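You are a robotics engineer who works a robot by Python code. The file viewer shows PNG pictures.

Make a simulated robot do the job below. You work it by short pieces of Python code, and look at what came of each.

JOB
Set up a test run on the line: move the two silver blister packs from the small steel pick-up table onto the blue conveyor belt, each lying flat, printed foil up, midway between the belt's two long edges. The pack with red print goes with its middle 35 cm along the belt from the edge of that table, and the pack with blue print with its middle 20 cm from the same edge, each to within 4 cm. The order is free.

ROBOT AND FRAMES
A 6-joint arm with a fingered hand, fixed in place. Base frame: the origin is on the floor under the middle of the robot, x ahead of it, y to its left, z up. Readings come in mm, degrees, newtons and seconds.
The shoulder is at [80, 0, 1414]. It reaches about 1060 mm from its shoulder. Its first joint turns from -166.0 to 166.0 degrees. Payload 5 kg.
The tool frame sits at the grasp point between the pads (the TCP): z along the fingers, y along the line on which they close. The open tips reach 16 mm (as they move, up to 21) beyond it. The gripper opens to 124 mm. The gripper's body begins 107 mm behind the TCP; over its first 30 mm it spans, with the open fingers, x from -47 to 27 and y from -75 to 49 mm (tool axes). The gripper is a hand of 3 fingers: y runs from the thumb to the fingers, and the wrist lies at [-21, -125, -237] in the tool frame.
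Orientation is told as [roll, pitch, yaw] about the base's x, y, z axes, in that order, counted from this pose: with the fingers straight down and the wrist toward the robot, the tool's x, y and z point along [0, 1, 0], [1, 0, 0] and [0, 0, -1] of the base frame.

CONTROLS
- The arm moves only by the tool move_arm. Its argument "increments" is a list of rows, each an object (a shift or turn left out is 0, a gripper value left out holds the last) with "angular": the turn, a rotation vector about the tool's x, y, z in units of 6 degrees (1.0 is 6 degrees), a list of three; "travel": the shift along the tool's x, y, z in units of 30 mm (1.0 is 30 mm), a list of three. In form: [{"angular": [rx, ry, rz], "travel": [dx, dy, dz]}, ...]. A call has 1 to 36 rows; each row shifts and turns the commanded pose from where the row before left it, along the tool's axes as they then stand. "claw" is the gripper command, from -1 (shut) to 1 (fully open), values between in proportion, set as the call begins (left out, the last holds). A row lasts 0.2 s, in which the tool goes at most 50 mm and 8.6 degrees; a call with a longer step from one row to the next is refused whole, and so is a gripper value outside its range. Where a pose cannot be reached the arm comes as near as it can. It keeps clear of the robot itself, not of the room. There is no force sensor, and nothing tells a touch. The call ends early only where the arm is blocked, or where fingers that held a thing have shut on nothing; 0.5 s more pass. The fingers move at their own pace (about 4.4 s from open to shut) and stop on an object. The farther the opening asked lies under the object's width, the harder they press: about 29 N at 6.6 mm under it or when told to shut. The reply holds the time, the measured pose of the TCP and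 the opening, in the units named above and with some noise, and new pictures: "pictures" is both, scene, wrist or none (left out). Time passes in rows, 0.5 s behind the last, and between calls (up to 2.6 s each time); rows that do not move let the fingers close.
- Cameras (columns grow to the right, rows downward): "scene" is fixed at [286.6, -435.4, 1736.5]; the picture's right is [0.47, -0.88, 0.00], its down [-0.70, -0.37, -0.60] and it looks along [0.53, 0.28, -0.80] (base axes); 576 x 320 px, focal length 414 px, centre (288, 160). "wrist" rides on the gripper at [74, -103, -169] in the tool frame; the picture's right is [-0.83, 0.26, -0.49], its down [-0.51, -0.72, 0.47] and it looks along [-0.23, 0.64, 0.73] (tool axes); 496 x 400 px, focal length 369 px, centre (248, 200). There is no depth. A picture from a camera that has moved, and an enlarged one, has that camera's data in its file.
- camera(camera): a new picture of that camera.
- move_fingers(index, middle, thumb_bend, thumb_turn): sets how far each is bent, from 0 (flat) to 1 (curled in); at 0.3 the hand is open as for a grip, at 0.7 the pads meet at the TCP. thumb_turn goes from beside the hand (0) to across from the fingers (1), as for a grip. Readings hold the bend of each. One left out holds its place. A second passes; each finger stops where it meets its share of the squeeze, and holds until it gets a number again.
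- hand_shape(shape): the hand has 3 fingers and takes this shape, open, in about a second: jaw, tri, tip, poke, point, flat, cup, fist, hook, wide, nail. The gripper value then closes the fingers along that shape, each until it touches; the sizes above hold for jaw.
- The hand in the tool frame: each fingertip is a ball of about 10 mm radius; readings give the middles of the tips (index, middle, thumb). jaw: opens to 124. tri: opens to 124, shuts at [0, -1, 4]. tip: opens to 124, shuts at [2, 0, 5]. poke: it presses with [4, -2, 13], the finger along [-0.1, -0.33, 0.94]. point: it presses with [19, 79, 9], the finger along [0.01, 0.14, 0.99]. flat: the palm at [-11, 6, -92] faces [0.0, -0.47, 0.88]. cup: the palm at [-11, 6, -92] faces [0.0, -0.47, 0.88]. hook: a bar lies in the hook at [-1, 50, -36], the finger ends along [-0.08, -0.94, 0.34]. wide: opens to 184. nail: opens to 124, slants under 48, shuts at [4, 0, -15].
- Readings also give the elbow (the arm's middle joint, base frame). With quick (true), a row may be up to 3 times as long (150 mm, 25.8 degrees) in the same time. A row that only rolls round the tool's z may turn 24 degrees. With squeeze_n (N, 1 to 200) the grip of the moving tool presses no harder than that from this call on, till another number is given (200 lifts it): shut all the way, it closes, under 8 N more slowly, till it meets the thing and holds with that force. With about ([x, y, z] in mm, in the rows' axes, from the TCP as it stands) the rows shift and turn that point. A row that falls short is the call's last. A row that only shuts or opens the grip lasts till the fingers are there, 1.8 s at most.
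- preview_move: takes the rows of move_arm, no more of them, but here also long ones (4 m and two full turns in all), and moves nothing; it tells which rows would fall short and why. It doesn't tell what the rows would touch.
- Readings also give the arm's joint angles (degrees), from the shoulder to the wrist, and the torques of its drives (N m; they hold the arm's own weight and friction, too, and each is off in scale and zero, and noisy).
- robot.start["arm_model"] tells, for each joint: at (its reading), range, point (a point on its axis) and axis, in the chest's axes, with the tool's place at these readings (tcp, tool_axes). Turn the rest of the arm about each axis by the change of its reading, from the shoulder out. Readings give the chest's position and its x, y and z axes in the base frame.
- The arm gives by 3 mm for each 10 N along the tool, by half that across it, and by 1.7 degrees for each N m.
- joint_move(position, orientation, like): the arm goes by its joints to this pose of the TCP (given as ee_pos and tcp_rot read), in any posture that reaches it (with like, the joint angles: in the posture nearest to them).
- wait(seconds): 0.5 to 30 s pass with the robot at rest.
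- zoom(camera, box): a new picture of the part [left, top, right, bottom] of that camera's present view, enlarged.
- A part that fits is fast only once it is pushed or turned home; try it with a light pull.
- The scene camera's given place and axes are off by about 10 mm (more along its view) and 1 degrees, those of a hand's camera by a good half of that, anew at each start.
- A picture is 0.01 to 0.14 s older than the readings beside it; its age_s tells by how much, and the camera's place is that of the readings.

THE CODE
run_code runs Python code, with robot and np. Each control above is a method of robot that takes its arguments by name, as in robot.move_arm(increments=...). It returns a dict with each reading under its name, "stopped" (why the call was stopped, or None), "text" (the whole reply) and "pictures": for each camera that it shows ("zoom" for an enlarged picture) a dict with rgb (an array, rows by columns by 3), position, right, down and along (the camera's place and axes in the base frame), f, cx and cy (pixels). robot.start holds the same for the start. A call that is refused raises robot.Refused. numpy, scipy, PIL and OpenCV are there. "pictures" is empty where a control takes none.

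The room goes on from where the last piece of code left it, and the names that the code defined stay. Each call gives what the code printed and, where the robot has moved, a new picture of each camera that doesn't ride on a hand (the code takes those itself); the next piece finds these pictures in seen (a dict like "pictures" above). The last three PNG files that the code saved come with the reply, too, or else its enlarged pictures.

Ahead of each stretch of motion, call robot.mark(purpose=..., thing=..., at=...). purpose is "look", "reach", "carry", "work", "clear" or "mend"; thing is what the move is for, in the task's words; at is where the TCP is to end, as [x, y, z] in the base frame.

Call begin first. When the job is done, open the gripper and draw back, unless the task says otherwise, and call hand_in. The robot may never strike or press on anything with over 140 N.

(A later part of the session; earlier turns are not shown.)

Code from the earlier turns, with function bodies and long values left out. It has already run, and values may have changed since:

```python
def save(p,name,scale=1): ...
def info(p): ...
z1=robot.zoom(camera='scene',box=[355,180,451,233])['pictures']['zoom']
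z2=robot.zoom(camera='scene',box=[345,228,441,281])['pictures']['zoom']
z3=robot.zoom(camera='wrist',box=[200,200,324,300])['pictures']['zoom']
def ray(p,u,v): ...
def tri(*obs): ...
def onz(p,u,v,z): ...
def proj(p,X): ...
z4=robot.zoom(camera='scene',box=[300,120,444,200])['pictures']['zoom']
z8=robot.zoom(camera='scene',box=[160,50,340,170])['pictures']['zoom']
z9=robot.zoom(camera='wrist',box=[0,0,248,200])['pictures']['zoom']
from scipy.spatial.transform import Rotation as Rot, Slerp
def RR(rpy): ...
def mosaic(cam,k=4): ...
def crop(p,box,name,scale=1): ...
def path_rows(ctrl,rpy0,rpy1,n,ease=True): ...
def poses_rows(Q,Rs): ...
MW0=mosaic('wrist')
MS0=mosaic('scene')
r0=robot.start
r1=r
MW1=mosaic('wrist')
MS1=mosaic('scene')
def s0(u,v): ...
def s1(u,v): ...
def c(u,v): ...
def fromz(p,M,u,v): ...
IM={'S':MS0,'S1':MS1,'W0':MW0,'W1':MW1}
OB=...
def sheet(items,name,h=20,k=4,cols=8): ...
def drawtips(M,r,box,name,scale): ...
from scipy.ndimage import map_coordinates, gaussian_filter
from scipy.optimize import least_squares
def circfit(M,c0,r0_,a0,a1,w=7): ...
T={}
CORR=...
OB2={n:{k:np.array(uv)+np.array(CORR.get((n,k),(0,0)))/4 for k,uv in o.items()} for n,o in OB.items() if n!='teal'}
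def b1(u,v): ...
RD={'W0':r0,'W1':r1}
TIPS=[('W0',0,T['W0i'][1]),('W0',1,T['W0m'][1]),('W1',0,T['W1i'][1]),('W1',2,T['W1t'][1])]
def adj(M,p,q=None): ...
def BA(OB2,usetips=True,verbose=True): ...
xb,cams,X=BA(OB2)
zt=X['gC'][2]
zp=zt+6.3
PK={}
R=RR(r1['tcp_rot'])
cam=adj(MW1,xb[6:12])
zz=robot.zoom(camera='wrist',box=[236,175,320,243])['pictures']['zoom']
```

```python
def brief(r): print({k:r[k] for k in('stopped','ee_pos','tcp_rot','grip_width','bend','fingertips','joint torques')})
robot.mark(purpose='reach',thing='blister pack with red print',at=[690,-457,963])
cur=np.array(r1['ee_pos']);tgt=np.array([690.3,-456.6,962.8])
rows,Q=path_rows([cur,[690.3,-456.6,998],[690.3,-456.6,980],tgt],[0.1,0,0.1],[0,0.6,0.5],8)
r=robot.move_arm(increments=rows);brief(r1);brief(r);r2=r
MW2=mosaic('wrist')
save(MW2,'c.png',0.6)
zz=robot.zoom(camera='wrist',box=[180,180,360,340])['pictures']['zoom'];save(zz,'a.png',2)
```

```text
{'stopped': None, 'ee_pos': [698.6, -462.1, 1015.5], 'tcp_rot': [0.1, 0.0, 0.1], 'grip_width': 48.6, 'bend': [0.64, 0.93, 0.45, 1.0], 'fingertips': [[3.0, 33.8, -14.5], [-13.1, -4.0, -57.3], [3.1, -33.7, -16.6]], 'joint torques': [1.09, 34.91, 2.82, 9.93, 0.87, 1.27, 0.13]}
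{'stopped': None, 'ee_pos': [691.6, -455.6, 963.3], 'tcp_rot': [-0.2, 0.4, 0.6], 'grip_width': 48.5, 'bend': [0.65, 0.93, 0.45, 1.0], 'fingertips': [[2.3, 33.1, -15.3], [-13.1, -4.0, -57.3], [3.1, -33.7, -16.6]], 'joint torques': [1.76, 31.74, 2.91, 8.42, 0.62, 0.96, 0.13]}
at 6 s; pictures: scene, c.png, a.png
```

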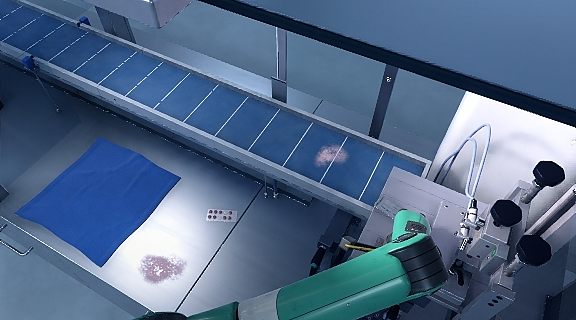

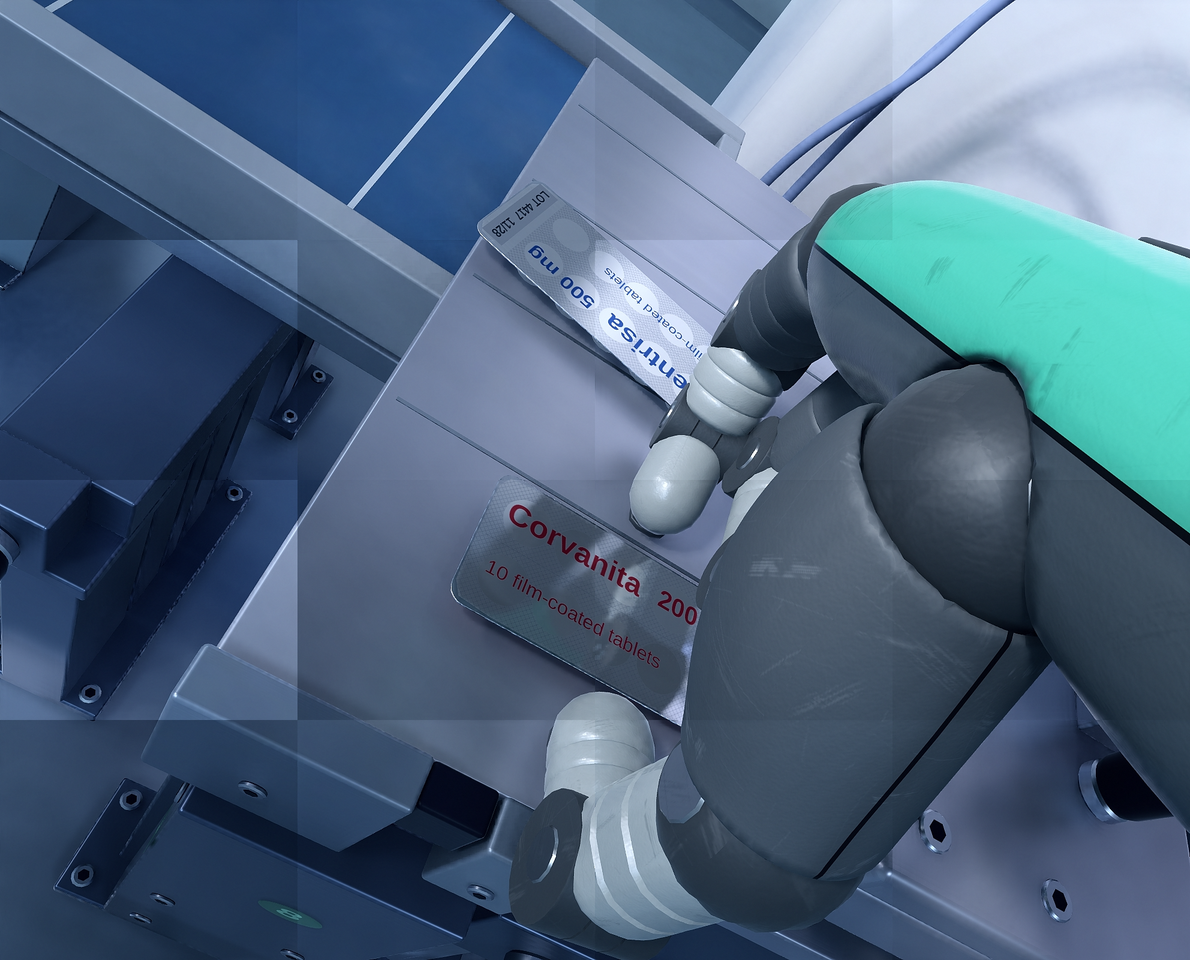

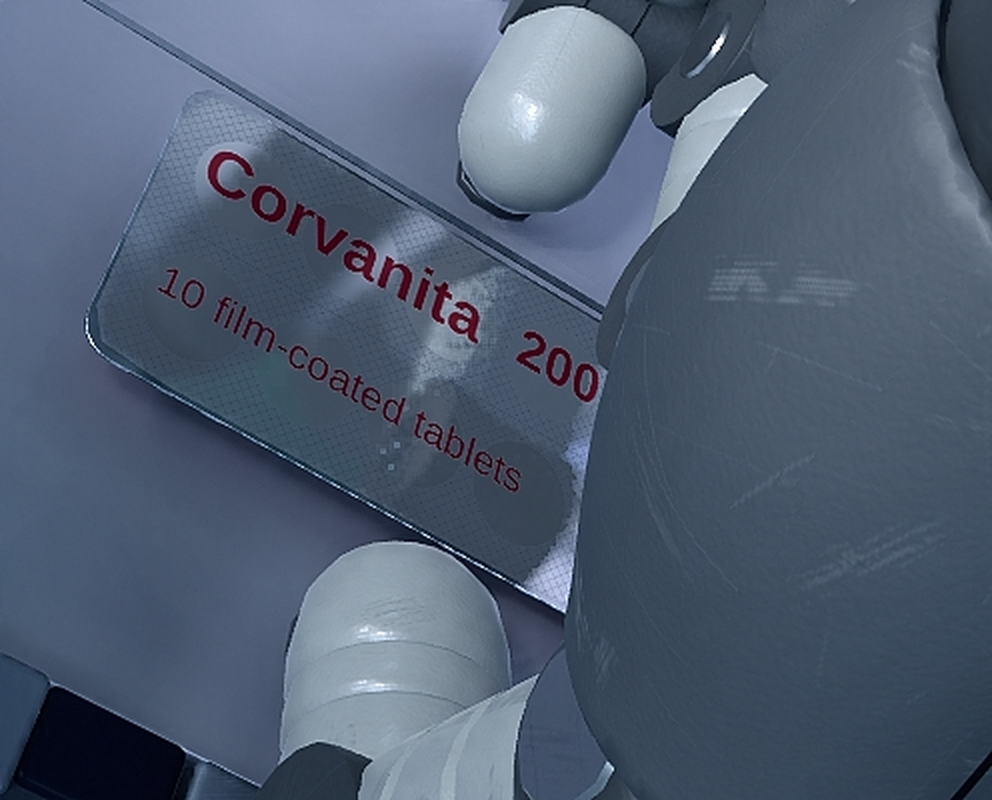

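```python
print(circfit(MW2,T['W1i'][0][:2],60.8,30,195,w=6)[0],T['W1i'][0],circfit(MW2,T['W1t'][0][:2],84.9,190,350)[0],T['W1t'][0])
import cv2
def match(src,csrc,dst,cdst,Xp,h=22,s=22):
    # warp src into dst view over the horizontal plane through Xp, then correlate
    q=proj(cdst,Xp);P=[Xp+np.array([a,b,0]) for a,b in[(-5,-5),(5,-5),(5,5),(-5,5)]]
    x0,y0=int(round(q[0]))-h,int(round(q[1]))-h
    H=cv2.getPerspectiveTransform(np.float32([proj(csrc,p)-0.5 for p in P]),np.float32([proj(cdst,p)-0.5-[x0,y0] for p in P]))
    g=lambda M:cv2.cvtColor(M['rgb'],cv2.COLOR_RGB2GRAY).astype(np.float32)
    t=cv2.warpPerspective(g(src),H,(2*h,2*h));D=np.pad(g(dst),100,mode='edge')[y0-s+100:y0+2*h+s+100,x0-s+100:x0+2*h+s+100]
    m=cv2.matchTemplate(D,t,cv2.TM_CCOEFF_NORMED);j,i=np.unravel_index(m.argmax(),m.shape)
    if not(0<i<2*s and 0<j<2*s): return None,0
    dx=(m[j,i-1]-m[j,i+1])/(2*(m[j,i-1]-2*m[j,i]+m[j,i+1]));dy=(m[j-1,i]-m[j+1,i])/(2*(m[j-1,i]-2*m[j,i]+m[j+1,i]))
    return q+[i-s+dx,j-s+dy],m.max()
IM['W2']=MW2;RD['W2']=r2;c2=adj(MW2,xb[6:12])
for n in['g0','gA','gB','gC','l1','sc1','sc2','sc3','bg','r0','r00','ps']:
    uv,sc=match(MW1,cams['W1'],MW2,c2,X[n]);print(n,None if uv is None else uv-proj(c2,X[n]),round(float(sc),2))
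    if sc>0.75: OB2[n]['W2']=uv
xb,cams,X=BA(OB2)
```

```text
[1110.7  831.1   61.3] [1109.9  830.9   60.8] [1001.9 1237.7   84.9] [1001.8 1237.7   84.9]
g0 [ 2.1 -4.3] 0.91
gA [ 3.8 -8.1] 0.78
gB [ 0.3 -3. ] 0.82
gC [-1.2 -2.2] 0.55
l1 [ 1.7 -4.2] 0.97
sc1 [ 2.  -2.7] 0.81
sc2 [ 1.8 -2.6] 0.86
sc3 [-0.3 -0. ] 0.96
bg [ 1.2 -3.8] 0.95
r0 [ 1.1 -1.2] 0.92
r00 [ 4.  -1.2] 0.49
ps [7.  4.9] 0.8
cost 37.85087394311677 scene [-7.39 -2.86 -5.36 -0.21 -0.07 -0.7 ] wrist [ 1.62  3.81 -8.55 -0.28 -0.27  0.13] rad [ 9.22 10.36] 
noise [-0.49 -0.35  0.11 -0.04 -0.01 -0.06  0.11  0.52  0.22  0.01  0.01 -0.
  0.32 -0.12 -0.37  0.02  0.04  0.03]
g0 [ 863.7 -383.   970.5] [1.7 0.6 1.4] {'S': [0.0, -0.6], 'W0': [-0.0, -0.1], 'W1': [-0.1, 0.3], 'W2': [0.2, -0.2]}
gA [ 813.8 -383.   970.6] [1.4 0.6 1.4] {'S': [0.2, -0.2], 'W0': [0.2, -0.0], 'W1': [0.3, -0.2], 'W2': [-1.7, 3.7]}
gB [ 763.6 -383.1  970.5] [1.2 0.5 1.4] {'S': [0.1, 0.4], 'W0': [-0.3, 0.2], 'W1': [-0.1, -0.3], 'W2': [0.6, -0.3]}
gC [ 713.5 -383.2  970.5] [1.  0.5 1.4] {'S': [0.1, 0.1], 'W0': [0.4, 0.5], 'W1': [-0.2, -0.3]}
l1 [ 961.8 -338.6  929. ] [2.1 0.7 1.6] {'S': [-0.2, -0.0], 'W0': [0.1, -0.1], 'W1': [-0.2, 0.1], 'W2': [0.1, 0.1]}
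l2 [ 961.4 -238.7  929. ] [2.1 0.9 1.6] {'S1': [-0.3, -0.2], 'W0': [0.6, -0.2]}
l3 [ 961.3 -138.9  929. ] [2.2 1.2 1.6] {'S': [-0.2, -0.1], 'W0': [-0.1, 0.1]}
l4 [961.1 -39.  929. ] [2.4 1.6 1.6] {'S': [-0.1, 0.1], 'W0': [0.1, 0.0]}
sc1 [ 856.5 -340.6  731.3] [3.5 1.1 5.3] {'S': [0.3, 0.0], 'W1': [0.0, 0.0], 'W2': [-0.1, -0.1]}
sc2 [ 801.5 -340.5  731.1] [3.2 1.2 5.9] {'S': [0.2, -0.5], 'W1': [0.1, 0.2], 'W2': [-0.2, 0.0]}
sc3 [ 690.5 -341.   732.1] [1.7 1.1 4.4] {'S': [0.1, 0.2], 'W1': [0.1, 0.2], 'W2': [-0.1, -0.2]}
fl [ 721.7 -532.  1081.1] [1.2 1.1 1.4] {'S': [-0.2, 0.5], 'W0': [0.1, -0.2]}
fh [ 733.  -532.1 1111.8] [1.2 1.1 1.3] {'S': [0.3, -1.3], 'W0': [-0.2, 0.5]}
ps [ 657.9 -544.1 1013.3] [0.9 1.1 1.4] {'S': [-0.0, 0.3], 'W1': [-0.0, 0.3], 'W2': [0.1, -0.3]}
post [1045.1 -287.9 1076.2] [3.  1.  1.6] {'S': [0.6, 1.0], 'W0': [-0.2, -0.5]}
bg [ 777.7 -394.   977.3] [1.3 0.5 1.4] {'S': [-0.2, 0.0], 'W0': [-0.3, 0.1], 'W1': [-0.0, -0.2], 'W2': [0.3, 0.1]}
r0 [ 682.5 -421.4  976.5] [1.1 0.6 1.7] {'S': [-0.4, 0.0], 'W1': [0.0, -0.2], 'W2': [0.1, 0.2]}
r00 [ 698.9 -468.4  975.4] [1.2 0.9 2. ] {'S': [-0.2, 0.4], 'W1': [0.1, -0.1]}
b0 [ 780.1 -454.7  976.3] [1.7 0.8 1.9] {'S': [-0.1, -0.5], 'W1': [0.0, 0.2]}
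at 6 s; pictures: none, as the robot has not moved
```

```python
cur=np.array([690.3,-456.6,962.8]);rpy=np.array([0,0.6,0.5])
tgt=np.array([689.3,-456.6,962.2]);rp=np.array([0,-0.5,0.5])
rows,Q=path_rows([cur,tgt],rpy,rp,1)
r=robot.move_arm(increments=rows+[{}]*5,claw=-1,squeeze_n=5);brief(r);cur,rpy=tgt,rp
zz=robot.zoom(camera='wrist',box=[180,180,360,340])['pictures']['zoom'];save(zz,'a.png',2)
```

```text
{'stopped': None, 'ee_pos': [690.1, -455.2, 963.4], 'tcp_rot': [0.0, -0.5, 0.4], 'grip_width': 29.4, 'bend': [0.71, 0.98, 0.5, 1.0], 'fingertips': [[4.6, 23.2, -15.2], [-12.5, -4.3, -66.2], [3.2, -26.3, -17.3]], 'joint torques': [0.27, 30.37, 2.76, 8.38, 0.46, 1.15, 0.09]}
at 8 s; pictures: scene, a.png
```

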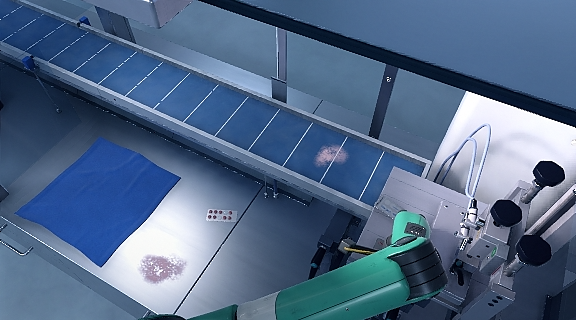

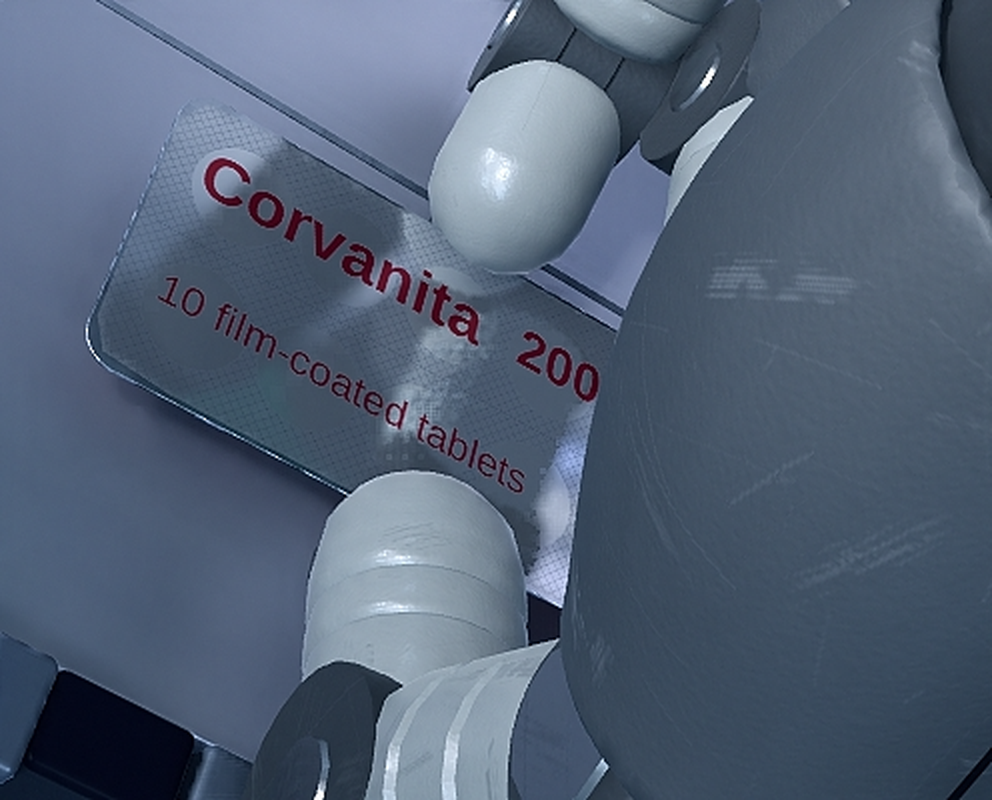

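```python
def a1(u,v): return (1000+u/1.5,400+v/1.5)
rc,e=tri((cams['S1'],*a1(1091,368)),(cams['W1'],700+815/2,100+507/2));print('rail top',rc,e)
zr=rc[2]
near=np.array([onz(cams['S1'],*a1(u,v),zr) for u,v in[(655,603),(418,497),(197,398)]]);far=np.array([onz(cams['S1'],*a1(u,v),zr) for u,v in[(1060,381),(600,207),(300,87)]])
print('near',near,'far',far,onz(cams['W1'],*c(276,320),zr),onz(cams['W0'],*fromz(z9,MW0,207,610),zr))
xm=(near[:,0].mean()+far[:,0].mean())/2;print('mid',xm)
robot.mark(purpose='carry',thing='blister pack with red print',at=[round(xm+1),-33,923])
r=robot.move_arm(increments=poses_rows([cur+[0,0,8*i] for i in range(5)],[RR(rpy)]*5));brief(r);cur=cur+[0,0,32];r3=r
zz=robot.zoom(camera='wrist',box=[180,180,360,340])['pictures']['zoom'];save(zz,'a.png',2)
```

```text
rail top [ 977.3 -452.7  942.5] [np.float64(0.1227393606011663), np.float64(0.12273936060115576)]
near [[ 789.8 -341.2  942.5]
 [ 789.8 -242.   942.5]
 [ 789.9 -144.   942.5]] far [[ 964.9 -443.6  942.5]
 [ 959.9 -244.8  942.5]
 [ 959.7 -101.5  942.5]] [ 789.6 -341.5  942.5] [ 789.9 -143.1  942.5]
mid 875.6970245751817
{'stopped': None, 'ee_pos': [691.4, -454.5, 993.8], 'tcp_rot': [-0.1, -0.4, 0.4], 'grip_width': 24.3, 'bend': [0.72, 1.0, 0.5, 1.0], 'fingertips': [[5.1, 20.6, -13.9], [-12.8, -4.5, -68.4], [3.4, -25.1, -15.8]], 'joint torques': [0.69, 34.52, 2.93, 9.43, 0.98, 1.14, 0.17]}
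at 9 s; pictures: scene, a.png
```

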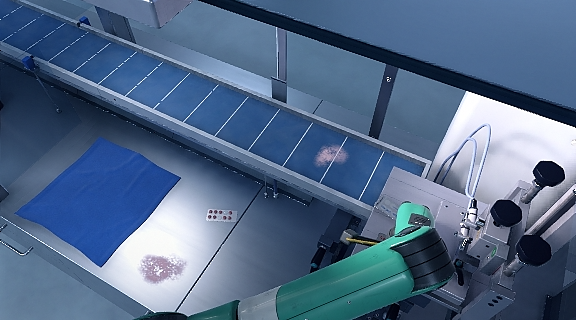

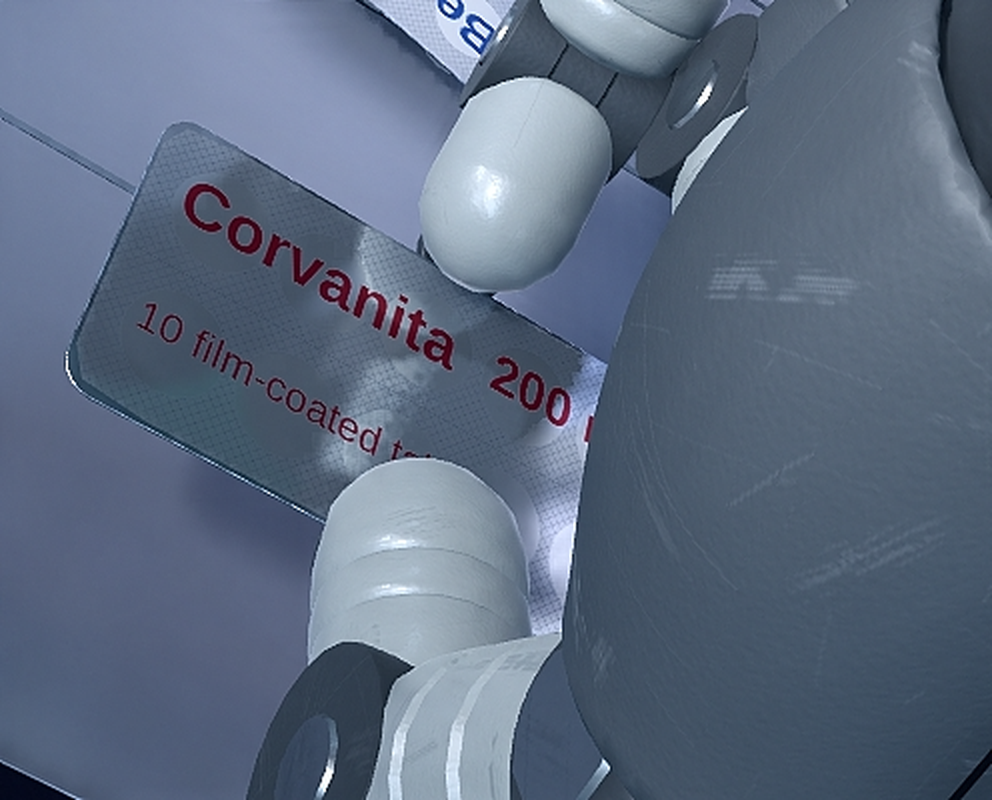

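```python
zz2=robot.zoom(camera='wrist',box=[180,180,360,340]);print(zz2['text']);zz2=zz2['pictures']['zoom']
def ink(M,col):
    a=M['rgb'].astype(np.float32)+5
    v=np.log(a[...,0]/a[...,1]) if col=='red' else np.log(a[...,2]/a[...,0])
    return v
def packpose(ref,cref,zp,ctr,yaw,col,now,cnow,T0,mask=None):
    # rigid pose of the printed face: ref picture (pack at known pose) against the present picture
    Rz=Rot.from_euler('z',yaw,degrees=True).as_matrix()
    gx,gy=np.meshgrid(np.arange(-14,14,.25),np.arange(-38,38,.25));L=np.c_[gx.ravel(),gy.ravel(),0*gx.ravel()]
    def pr(cam,P):
        d=P-cam['position'];a=d@cam['along'];return [cam['cy']+cam['f']*(d@cam['down'])/a-.5,cam['cx']+cam['f']*(d@cam['right'])/a-.5]
    A=map_coordinates(ink(ref,col),pr(cref,L@Rz.T+[ctr[0],ctr[1],zp]),order=1).reshape(gx.shape);B=ink(now,col)
    m=np.ones(gx.shape,bool) if mask is None else mask(gx,gy)
    x=np.r_[T0,0,0,yaw].astype(float)
    for sg in(12,6,3,1.5):
        F=lambda I:gaussian_filter(I,sg)-gaussian_filter(I,sg*3)
        a=F(A)[m];a=a/a.std()
        def res(x):
            b=F(map_coordinates(B,pr(cnow,L@Rot.from_euler('xyz',x[3:],degrees=True).as_matrix().T+x[:3]),order=1,mode='nearest').reshape(gx.shape))[m]
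            return np.r_[a-b/b.std(),(x[3:5])*(1 if sg>5 else 0)]
        f=least_squares(lambda d:res(x+d),np.zeros(6)+1e-2,diff_step=None,jac='3-point',loss='soft_l1',f_scale=.5,x_scale=1);x=x+f.x
    return x,np.sqrt(np.mean(f.fun**2))
def ink(M,col):
    a=M['rgb'].astype(float)+5
    return np.log(a[...,0]/a[...,1]) if col=='red' else np.log(a[...,2]/a[...,0])
zt=X['gC'][2];zp=zt+6.3
for n,pts,p in [('blue',[(328,181),(222,308),(630,585),(735,445)],z1),('red',[(397,108),(320,280),(808,510),(874,325)],z2)]:
    PK[n]=np.array([onz(cams['S'],*fromz(p,MS0,u,v),zp) for u,v in pts]);print(n,PK[n].mean(0))
mk=lambda gx,gy:((gx>-2)&(gy>-14))|(gy>4)
for im_ in(zz,zz2):
    print(packpose(MW2,cams['W2'],zp,PK['red'].mean(0),0.5,'red',im_,adj(im_,xb[6:12]),PK['red'].mean(0)+[0,1,25],mk))
zc=robot.zoom(camera='wrist',box=[226,195,330,315])['pictures']['zoom'];save(zc,'a.png',2)
```

```text
2.50 times; it has an f, cx and cy of its own
blue [ 779.8 -421.3  976.8]
red [ 689.3 -454.1  976.8]
(array([ 686.2, -454.3, 1003.5,    1.5,   -0.7,    1.8]), np.float64(0.18111527215975096))
(array([ 686.2, -454.3, 1003.5,    1.5,   -0.7,    1.8]), np.float64(0.17858275274193786))
at 9 s; pictures: a.png
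```

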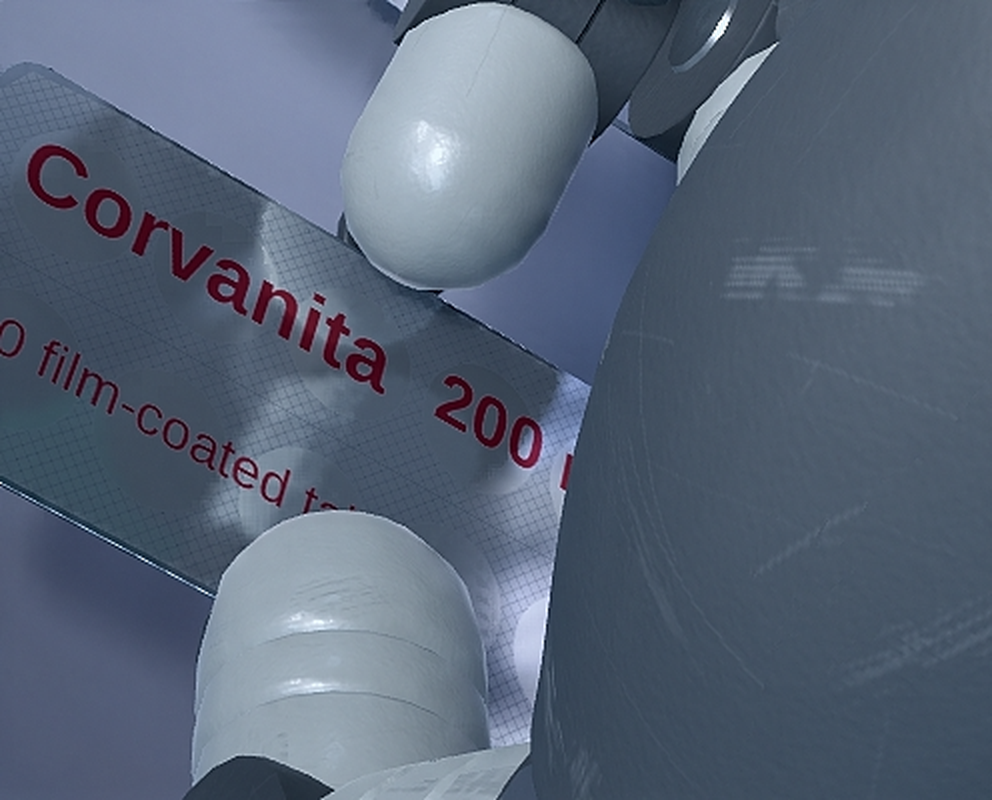

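```python
ye=np.mean([onz(cams['S'],*fromz(z4,MS0,752,371),zt)[1],onz(cams['S'],*fromz(z2,MS0,70,343),zt)[1]]);print('edge',ye)
robot.mark(purpose='carry',thing='blister pack with red print',at=[879,-30,925])
cur=np.array(r3['ee_pos']);tgt=np.array([879,ye+350,940.])
rows,Q=path_rows([cur,[800,-420,1004],[879,-310,998],[879,-110,975],[879,ye+350,968],tgt],rpy,[0,0,0],22)
print(Q,max(np.linalg.norm(r_['travel'])*30 for r_ in rows))
r=robot.move_arm(increments=rows);brief(r);r4=r;cur=tgt;rpy=np.zeros(3)
MW3=mosaic('wrist');save(MW3,'c.png',0.6)
c3=adj(MW3,xb[6:12])
print(packpose(MW2,cams['W2'],zp,PK['red'].mean(0),0.5,'red',MW3,c3,np.array(r['ee_pos'])+[-5.2,0.2,9.7],mk))
zs=robot.zoom(camera='scene',box=[190,60,370,180])['pictures']['zoom'];save(zs,'a.png',2)
```

```text
edge -379.636504855197
[[ 691.4 -454.5  993.8]
 [ 699.5 -451.9  994.5]
 [ 711.8 -447.6  995.7]
 [ 727.8 -441.6  997. ]
 [ 746.9 -433.5  998.5]
 [ 768.4 -423.   999.9]
 [ 791.3 -409.4 1001.1]
 [ 814.5 -392.1 1001.7]
 [ 835.8 -369.9 1001.2]
 [ 852.9 -342.8  999.6]
 [ 865.3 -312.3  997.1]
 [ 873.2 -279.9  994.1]
 [ 877.5 -246.9  990.6]
 [ 879.  -214.1  987. ]
 [ 879.  -182.1  983.3]
 [ 879.  -151.5  979.9]
 [ 879.  -122.7  976.8]
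 [ 879.   -96.2  974. ]
 [ 879.   -72.3  971.7]
 [ 879.   -51.9  968.1]
 [ 879.   -37.1  959.6]
 [ 879.   -30.7  948.4]
 [ 879.   -29.6  940. ]] 33.49662211355549
{'stopped': None, 'ee_pos': [879.4, -29.6, 939.4], 'tcp_rot': [-0.1, -0.1, 0.0], 'grip_width': 24.3, 'bend': [0.72, 1.0, 0.5, 1.0], 'fingertips': [[5.1, 20.6, -13.9], [-12.8, -4.5, -68.4], [3.4, -25.1, -15.8]], 'joint torques': [0.91, 33.61, 3.26, 10.82, 0.43, 1.71, 0.13]}
(array([876.7, -28.9, 947.7,   1.7,  -0.6,   1.4]), np.float64(0.14492925857854336))
at 14 s; pictures: scene, c.png, a.png
```

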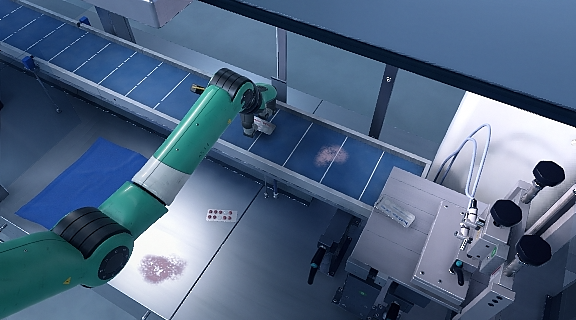

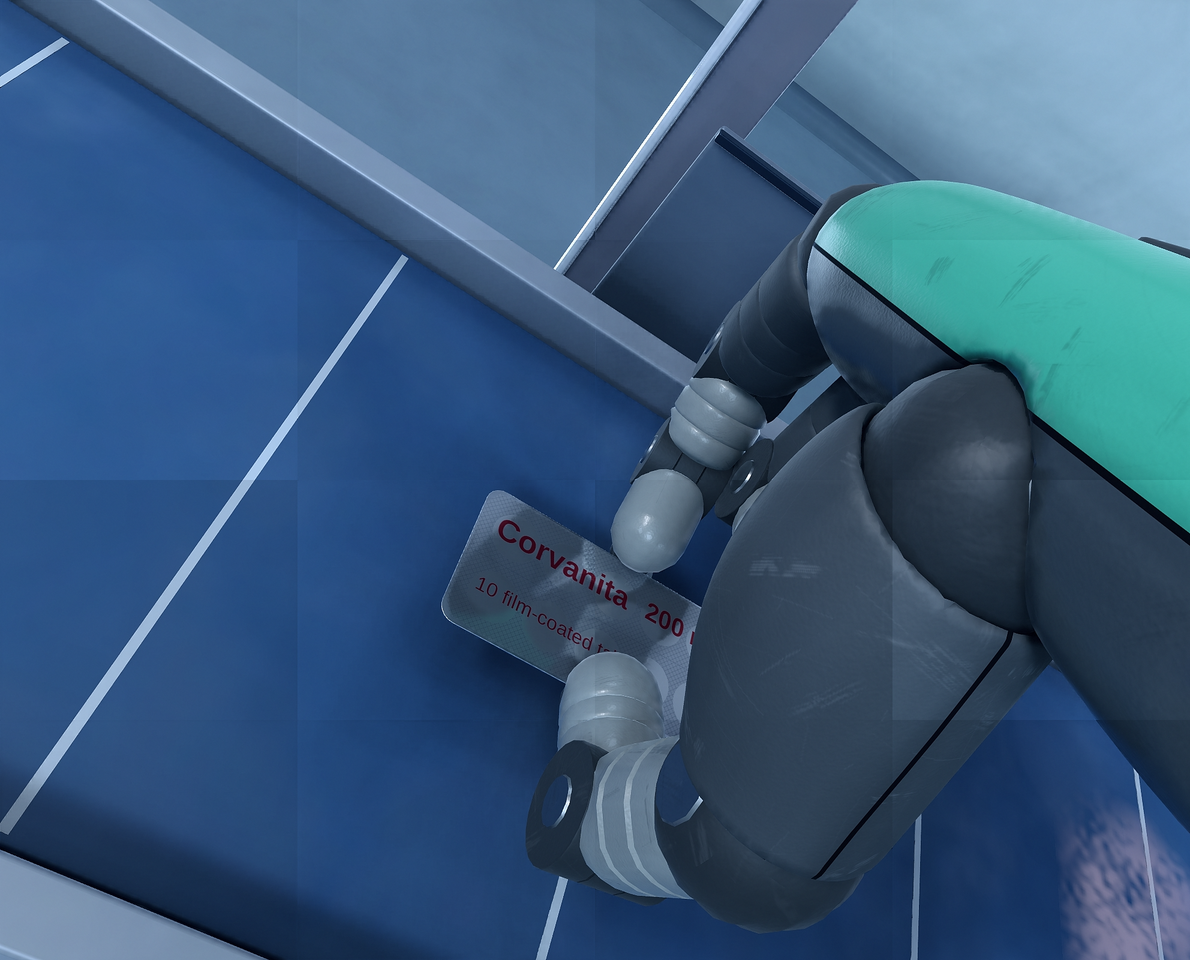

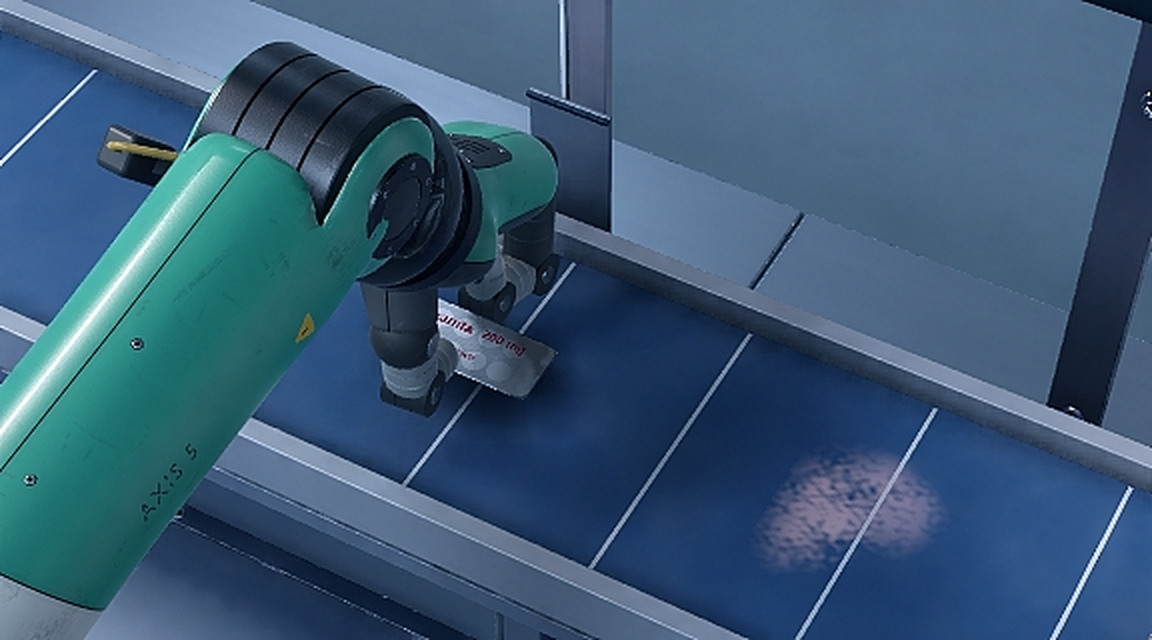

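```python
for zb_ in(926,929,932):
    print(zb_,[onz(c3,*c(u,v),zb_)[:2] for u,v in[(66,39),(405,257),(5,830),(551,920),(916,890),(1149,870)]])
print(onz(cams['S'],*fromz(z8,MS0,567,250),929),onz(cams['S'],*fromz(z8,MS0,407,186),929))
print('near rail',onz(c3,*c(2,851),942.5),onz(c3,*c(255,958),942.5))
print(tri((adj(zs,xb[:6]),497/2,342/2),(c3,*c(675,622))))
```

```text
926 [array([967. , 162.9]), array([966.5,  60.8]), array([796. ,  60.1]), array([819.2, -40.9]), array([ 864.9, -142.2]), array([ 910.7, -243.1])]
929 [array([963.8, 160.9]), array([963.3,  60.5]), array([795.5,  59.8]), array([818.4, -39.5]), array([ 863.3, -139.2]), array([ 908.4, -238.6])]
932 [array([960.6, 159. ]), array([960.1,  60.2]), array([795.1,  59.5]), array([817.6, -38.2]), array([ 861.8, -136.2]), array([ 906.2, -234. ])]
[960.8  60.7 929. ] [960.4 160.9 929. ]
near rail [790.9  57.1 942.5] [790.6  15.1 942.5]
(array([884.1, -40.6, 948. ]), [np.float64(1.761264037300306), np.float64(1.7612640373001667)])
at 14 s; pictures: none, as the robot has not moved
```

```python
cur=np.array(r4['ee_pos']);tgt=cur+[-0.8,0,-13.2]
robot.mark(purpose='carry',thing='blister pack with red print',at=np.round(tgt).tolist())
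rows,Q=path_rows([cur,tgt],rpy,rpy,4)
r=robot.move_arm(increments=rows);brief(r);cur=tgt
zz=robot.zoom(camera='wrist',box=[180,180,360,340])['pictures']['zoom'];save(zz,'a.png',2)
pp,e=packpose(MW2,cams['W2'],zp,PK['red'].mean(0),0.5,'red',zz,adj(zz,xb[6:12]),np.array(r['ee_pos'])+[-2.7,0.7,8.3],mk);print(pp,e)
if pp[2]<938.5 and abs(pp[3])<6:
    robot.mark(purpose='clear',thing='blister pack with red print',at=np.round(tgt).tolist())
    r=robot.move_arm(increments=[{}],claw=47/62-1);brief(r)
    zz=robot.zoom(camera='wrist',box=[180,180,360,340])['pictures']['zoom'];save(zz,'b.png',2)
    print(packpose(MW2,cams['W2'],zp,PK['red'].mean(0),0.5,'red',zz,adj(zz,xb[6:12]),pp[:3],mk))
r5=r
```

```text
{'stopped': None, 'ee_pos': [879.8, -32.0, 925.9], 'tcp_rot': [-0.1, -0.1, -0.1], 'grip_width': 24.2, 'bend': [0.72, 1.0, 0.5, 1.0], 'fingertips': [[5.1, 20.6, -13.9], [-12.8, -4.5, -68.4], [3.4, -25.1, -15.8]], 'joint torques': [0.9, 33.05, 2.5, 10.31, 0.08, 1.57, 0.17]}
[875.3 -28.6 934.7   0.5  -0.3   1.3] 0.16011692302282315
{'stopped': None, 'ee_pos': [878.1, -30.4, 925.7], 'tcp_rot': [-0.1, -0.1, 0.0], 'grip_width': 48.5, 'bend': [0.64, 0.93, 0.44, 1.0], 'fingertips': [[3.2, 34.5, -14.3], [-12.3, -4.0, -57.0], [3.6, -35.0, -16.4]], 'joint torques': [0.38, 32.91, 3.2, 10.93, 0.25, 1.74, 0.15]}
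(array([871.7, -26.8, 934.9,   0. ,   0.1,   7.6]), np.float64(0.14307681650228782))
at 16 s; pictures: scene, a.png, b.png
```

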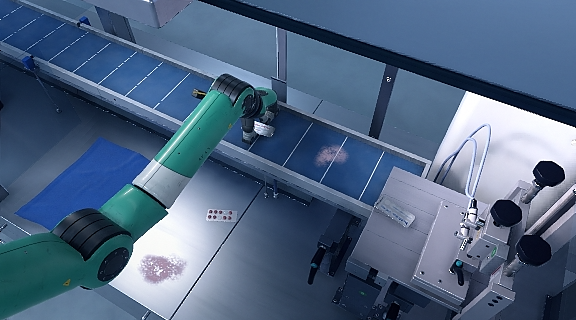

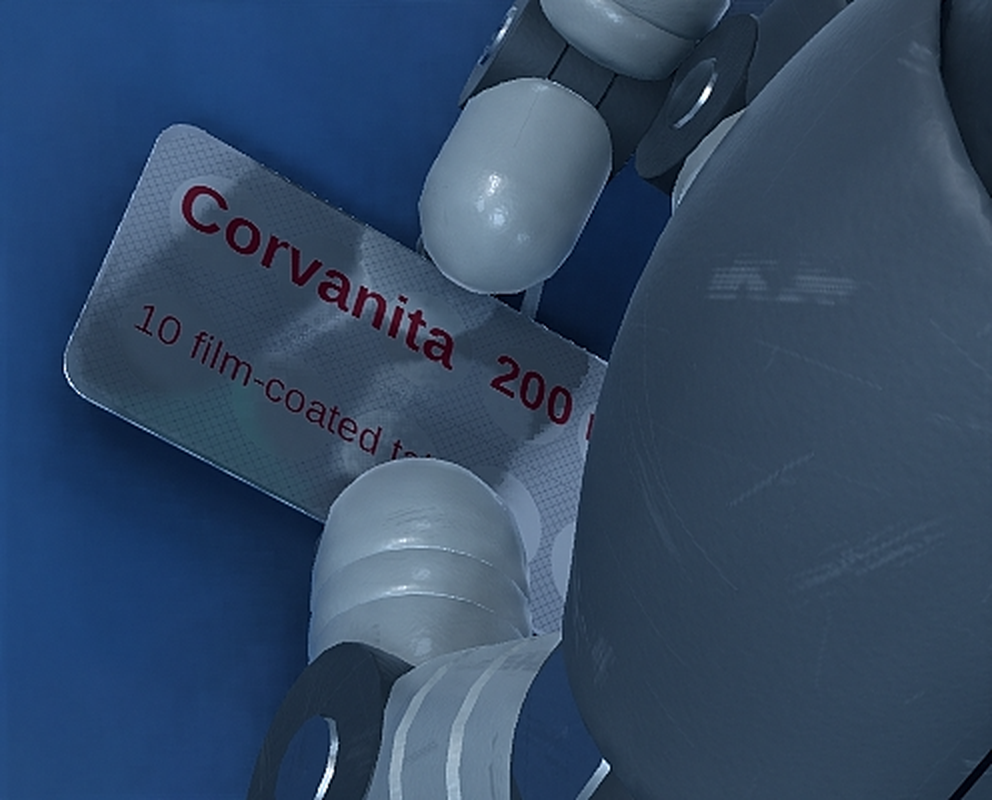

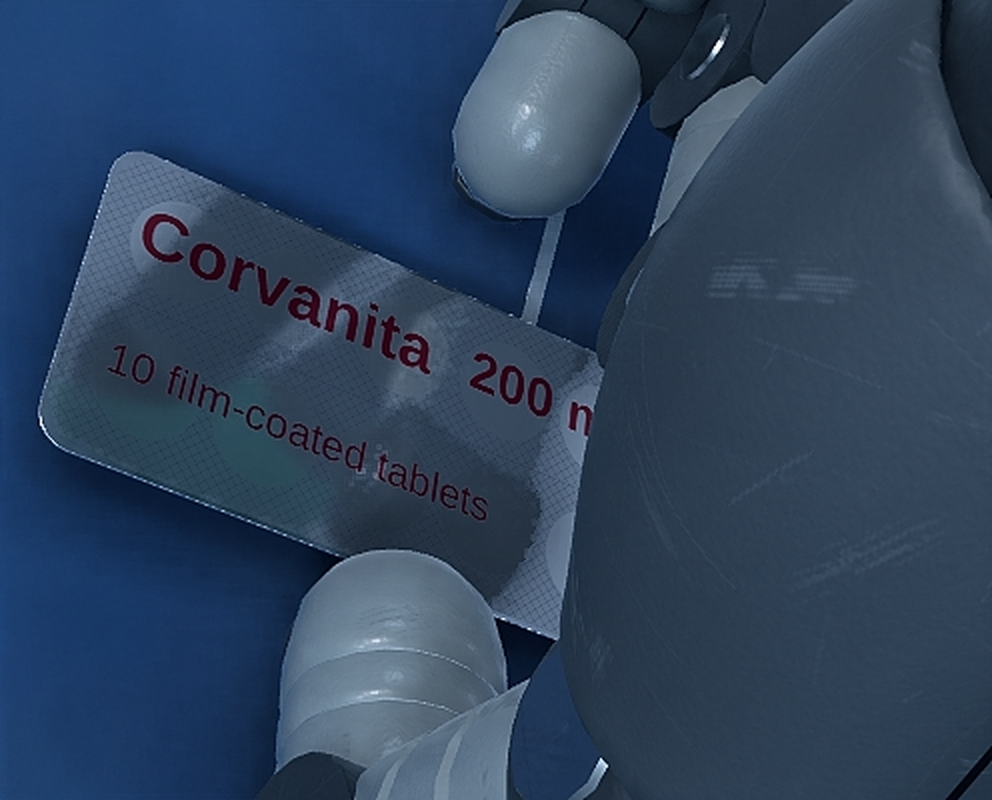

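```python
cur=np.array([878.5,-30.2,925.9]);tgt=np.array([780.2,-425.3,988.]);rp=np.array([0,-0.5,-11.9])
rows,Q=path_rows([cur,[875,-30.2,975],[850,-150,1005],[780.2,-425.3,1022],tgt],rpy,rp,20)
print(Q)
robot.mark(purpose='reach',thing='blister pack with blue print',at=[780,-425,962])
r=robot.move_arm(increments=rows);brief(r);r6=r;cur,rpy=tgt,rp
MW4=mosaic('wrist');save(MW4,'c.png',0.6);c4=adj(MW4,xb[6:12])
mkb=lambda gx,gy:(gy>-12)&(gy<30)
print(packpose(MW1,cams['W1'],zp,PK['blue'].mean(0),-11.9,'blue',MW4,c4,PK['blue'].mean(0),mkb))
zs=robot.zoom(camera='scene',box=[200,80,440,230])['pictures']['zoom'];save(zs,'a.png',2)
```

```text
[[ 878.5  -30.2  925.9]
 [ 877.8  -30.6  934. ]
 [ 876.5  -33.3  946.4]
 [ 874.   -40.8  961.2]
 [ 870.2  -55.2  975.1]
 [ 865.6  -75.6  985.5]
 [ 860.4 -100.2  992.4]
 [ 854.3 -127.1  997.5]
 [ 847.7 -155.7 1001.7]
 [ 840.6 -185.3 1005.2]
 [ 833.2 -215.5 1008.1]
 [ 825.7 -245.6 1010.6]
 [ 818.2 -275.3 1012.7]
 [ 811.  -303.9 1014.4]
 [ 804.1 -331.2 1015.2]
 [ 797.7 -356.4 1014.8]
 [ 791.9 -379.1 1013.1]
 [ 787.  -398.6 1009.7]
 [ 783.1 -414.  1004. ]
 [ 780.7 -423.2  995.8]
 [ 780.2 -425.3  988. ]]
{'stopped': None, 'ee_pos': [781.1, -425.1, 989.3], 'tcp_rot': [-0.1, -0.5, -11.7], 'grip_width': 48.5, 'bend': [0.64, 0.93, 0.44, 1.0], 'fingertips': [[3.2, 34.5, -14.3], [-12.3, -4.0, -57.0], [3.6, -35.0, -16.4]], 'joint torques': [1.36, 34.92, 2.91, 10.05, 0.71, 1.67, 0.03]}
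(array([ 781. , -421.2,  977.1,   -0.2,   -0. ,  -11.9]), np.float64(0.2174084845967848))
at 20 s; pictures: scene, c.png, a.png
```

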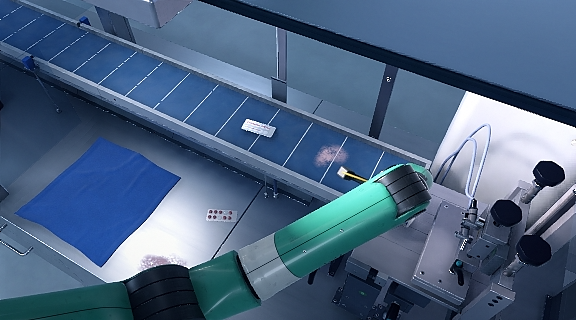

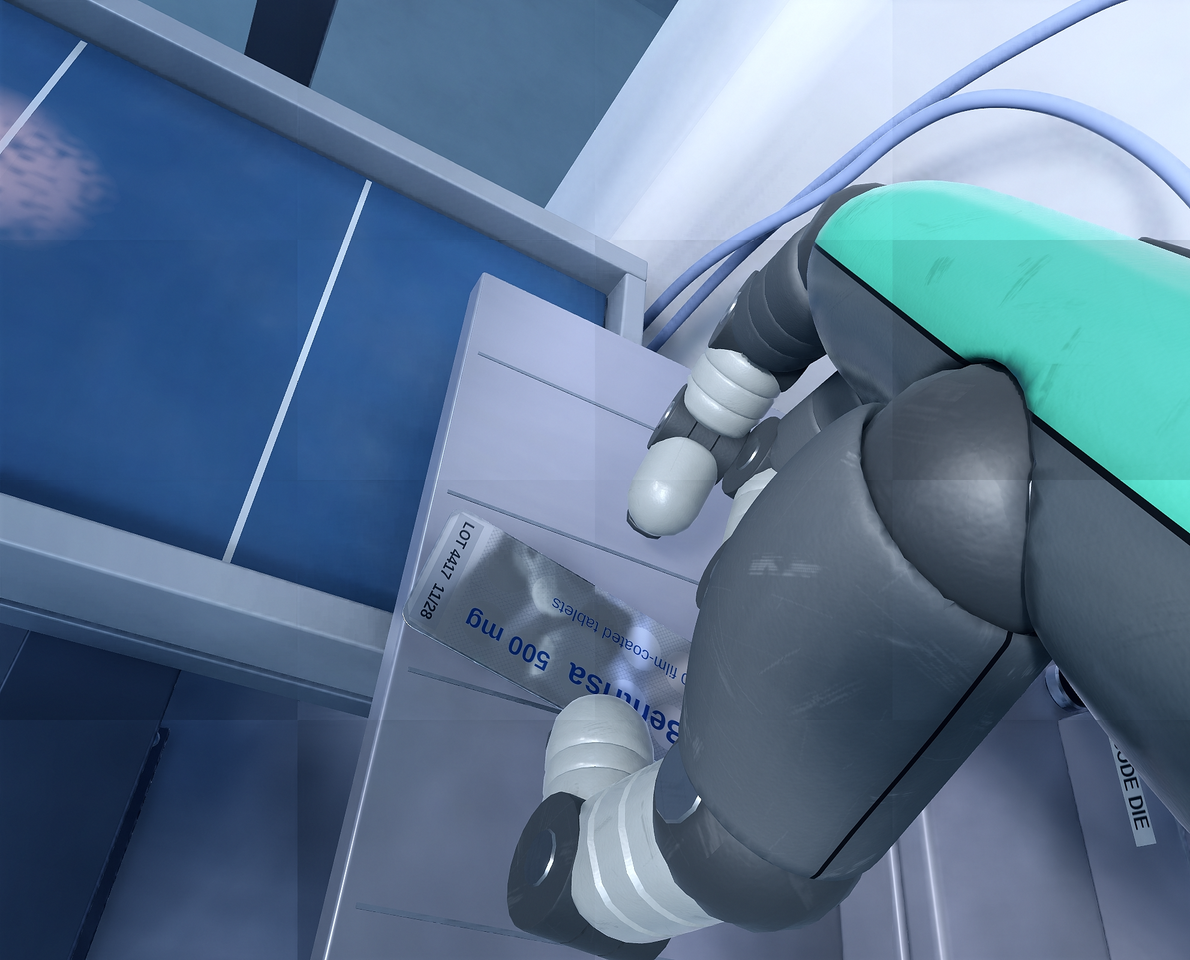

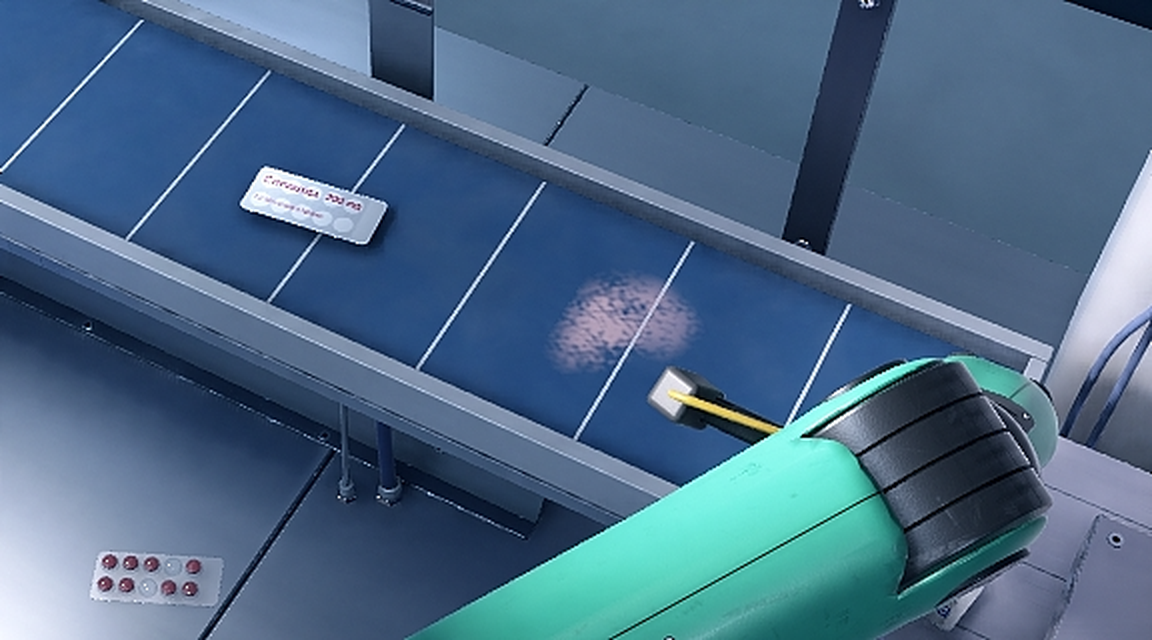

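```python
cur=np.array([780.8,-425.2,988.8]);tgt=np.array([780.8,-425.4,962.3])
rows,Q=path_rows([cur,tgt],rpy,rpy,5)
r=robot.move_arm(increments=rows);brief(r);cur=tgt
zz=robot.zoom(camera='wrist',box=[180,180,360,340])['pictures']['zoom'];save(zz,'a.png',2)
pp,e=packpose(MW1,cams['W1'],zp,PK['blue'].mean(0),-11.9,'blue',zz,adj(zz,xb[6:12]),PK['blue'].mean(0),mkb);print(pp,e)
if r['stopped'] is None and r['ee_pos'][2]<965.5:
    r=robot.move_arm(increments=[{}]*5,claw=-1,squeeze_n=5);brief(r)
    zz=robot.zoom(camera='wrist',box=[180,180,360,340])['pictures']['zoom'];save(zz,'b.png',2)
    print(packpose(MW1,cams['W1'],zp,PK['blue'].mean(0),-11.9,'blue',zz,adj(zz,xb[6:12]),PK['blue'].mean(0),mkb))
```

```text
{'stopped': None, 'ee_pos': [779.2, -425.7, 962.6], 'tcp_rot': [-0.1, -0.6, -11.8], 'grip_width': 47.7, 'bend': [0.65, 0.93, 0.44, 1.0], 'fingertips': [[2.9, 33.5, -14.4], [-12.3, -4.0, -57.0], [3.6, -35.0, -16.4]], 'joint torques': [0.49, 32.87, 3.26, 9.08, 0.48, 1.39, 0.18]}
[ 780.8 -421.3  978.    -0.2   -0.1  -12. ] 0.18236260429559614
{'stopped': None, 'ee_pos': [779.2, -426.8, 963.5], 'tcp_rot': [-0.1, -0.5, -11.8], 'grip_width': 29.2, 'bend': [0.71, 0.99, 0.5, 1.0], 'fingertips': [[5.2, 23.9, -14.7], [-12.6, -4.4, -67.6], [2.9, -25.6, -16.1]], 'joint torques': [0.14, 32.04, 2.22, 8.08, 0.39, 1.35, 0.09]}
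(array([ 777.6, -420.5,  978.4,   -0.2,    0. ,  -10.6]), np.float64(0.18046878255241425))
at 24 s; pictures: scene, a.png, b.png
```

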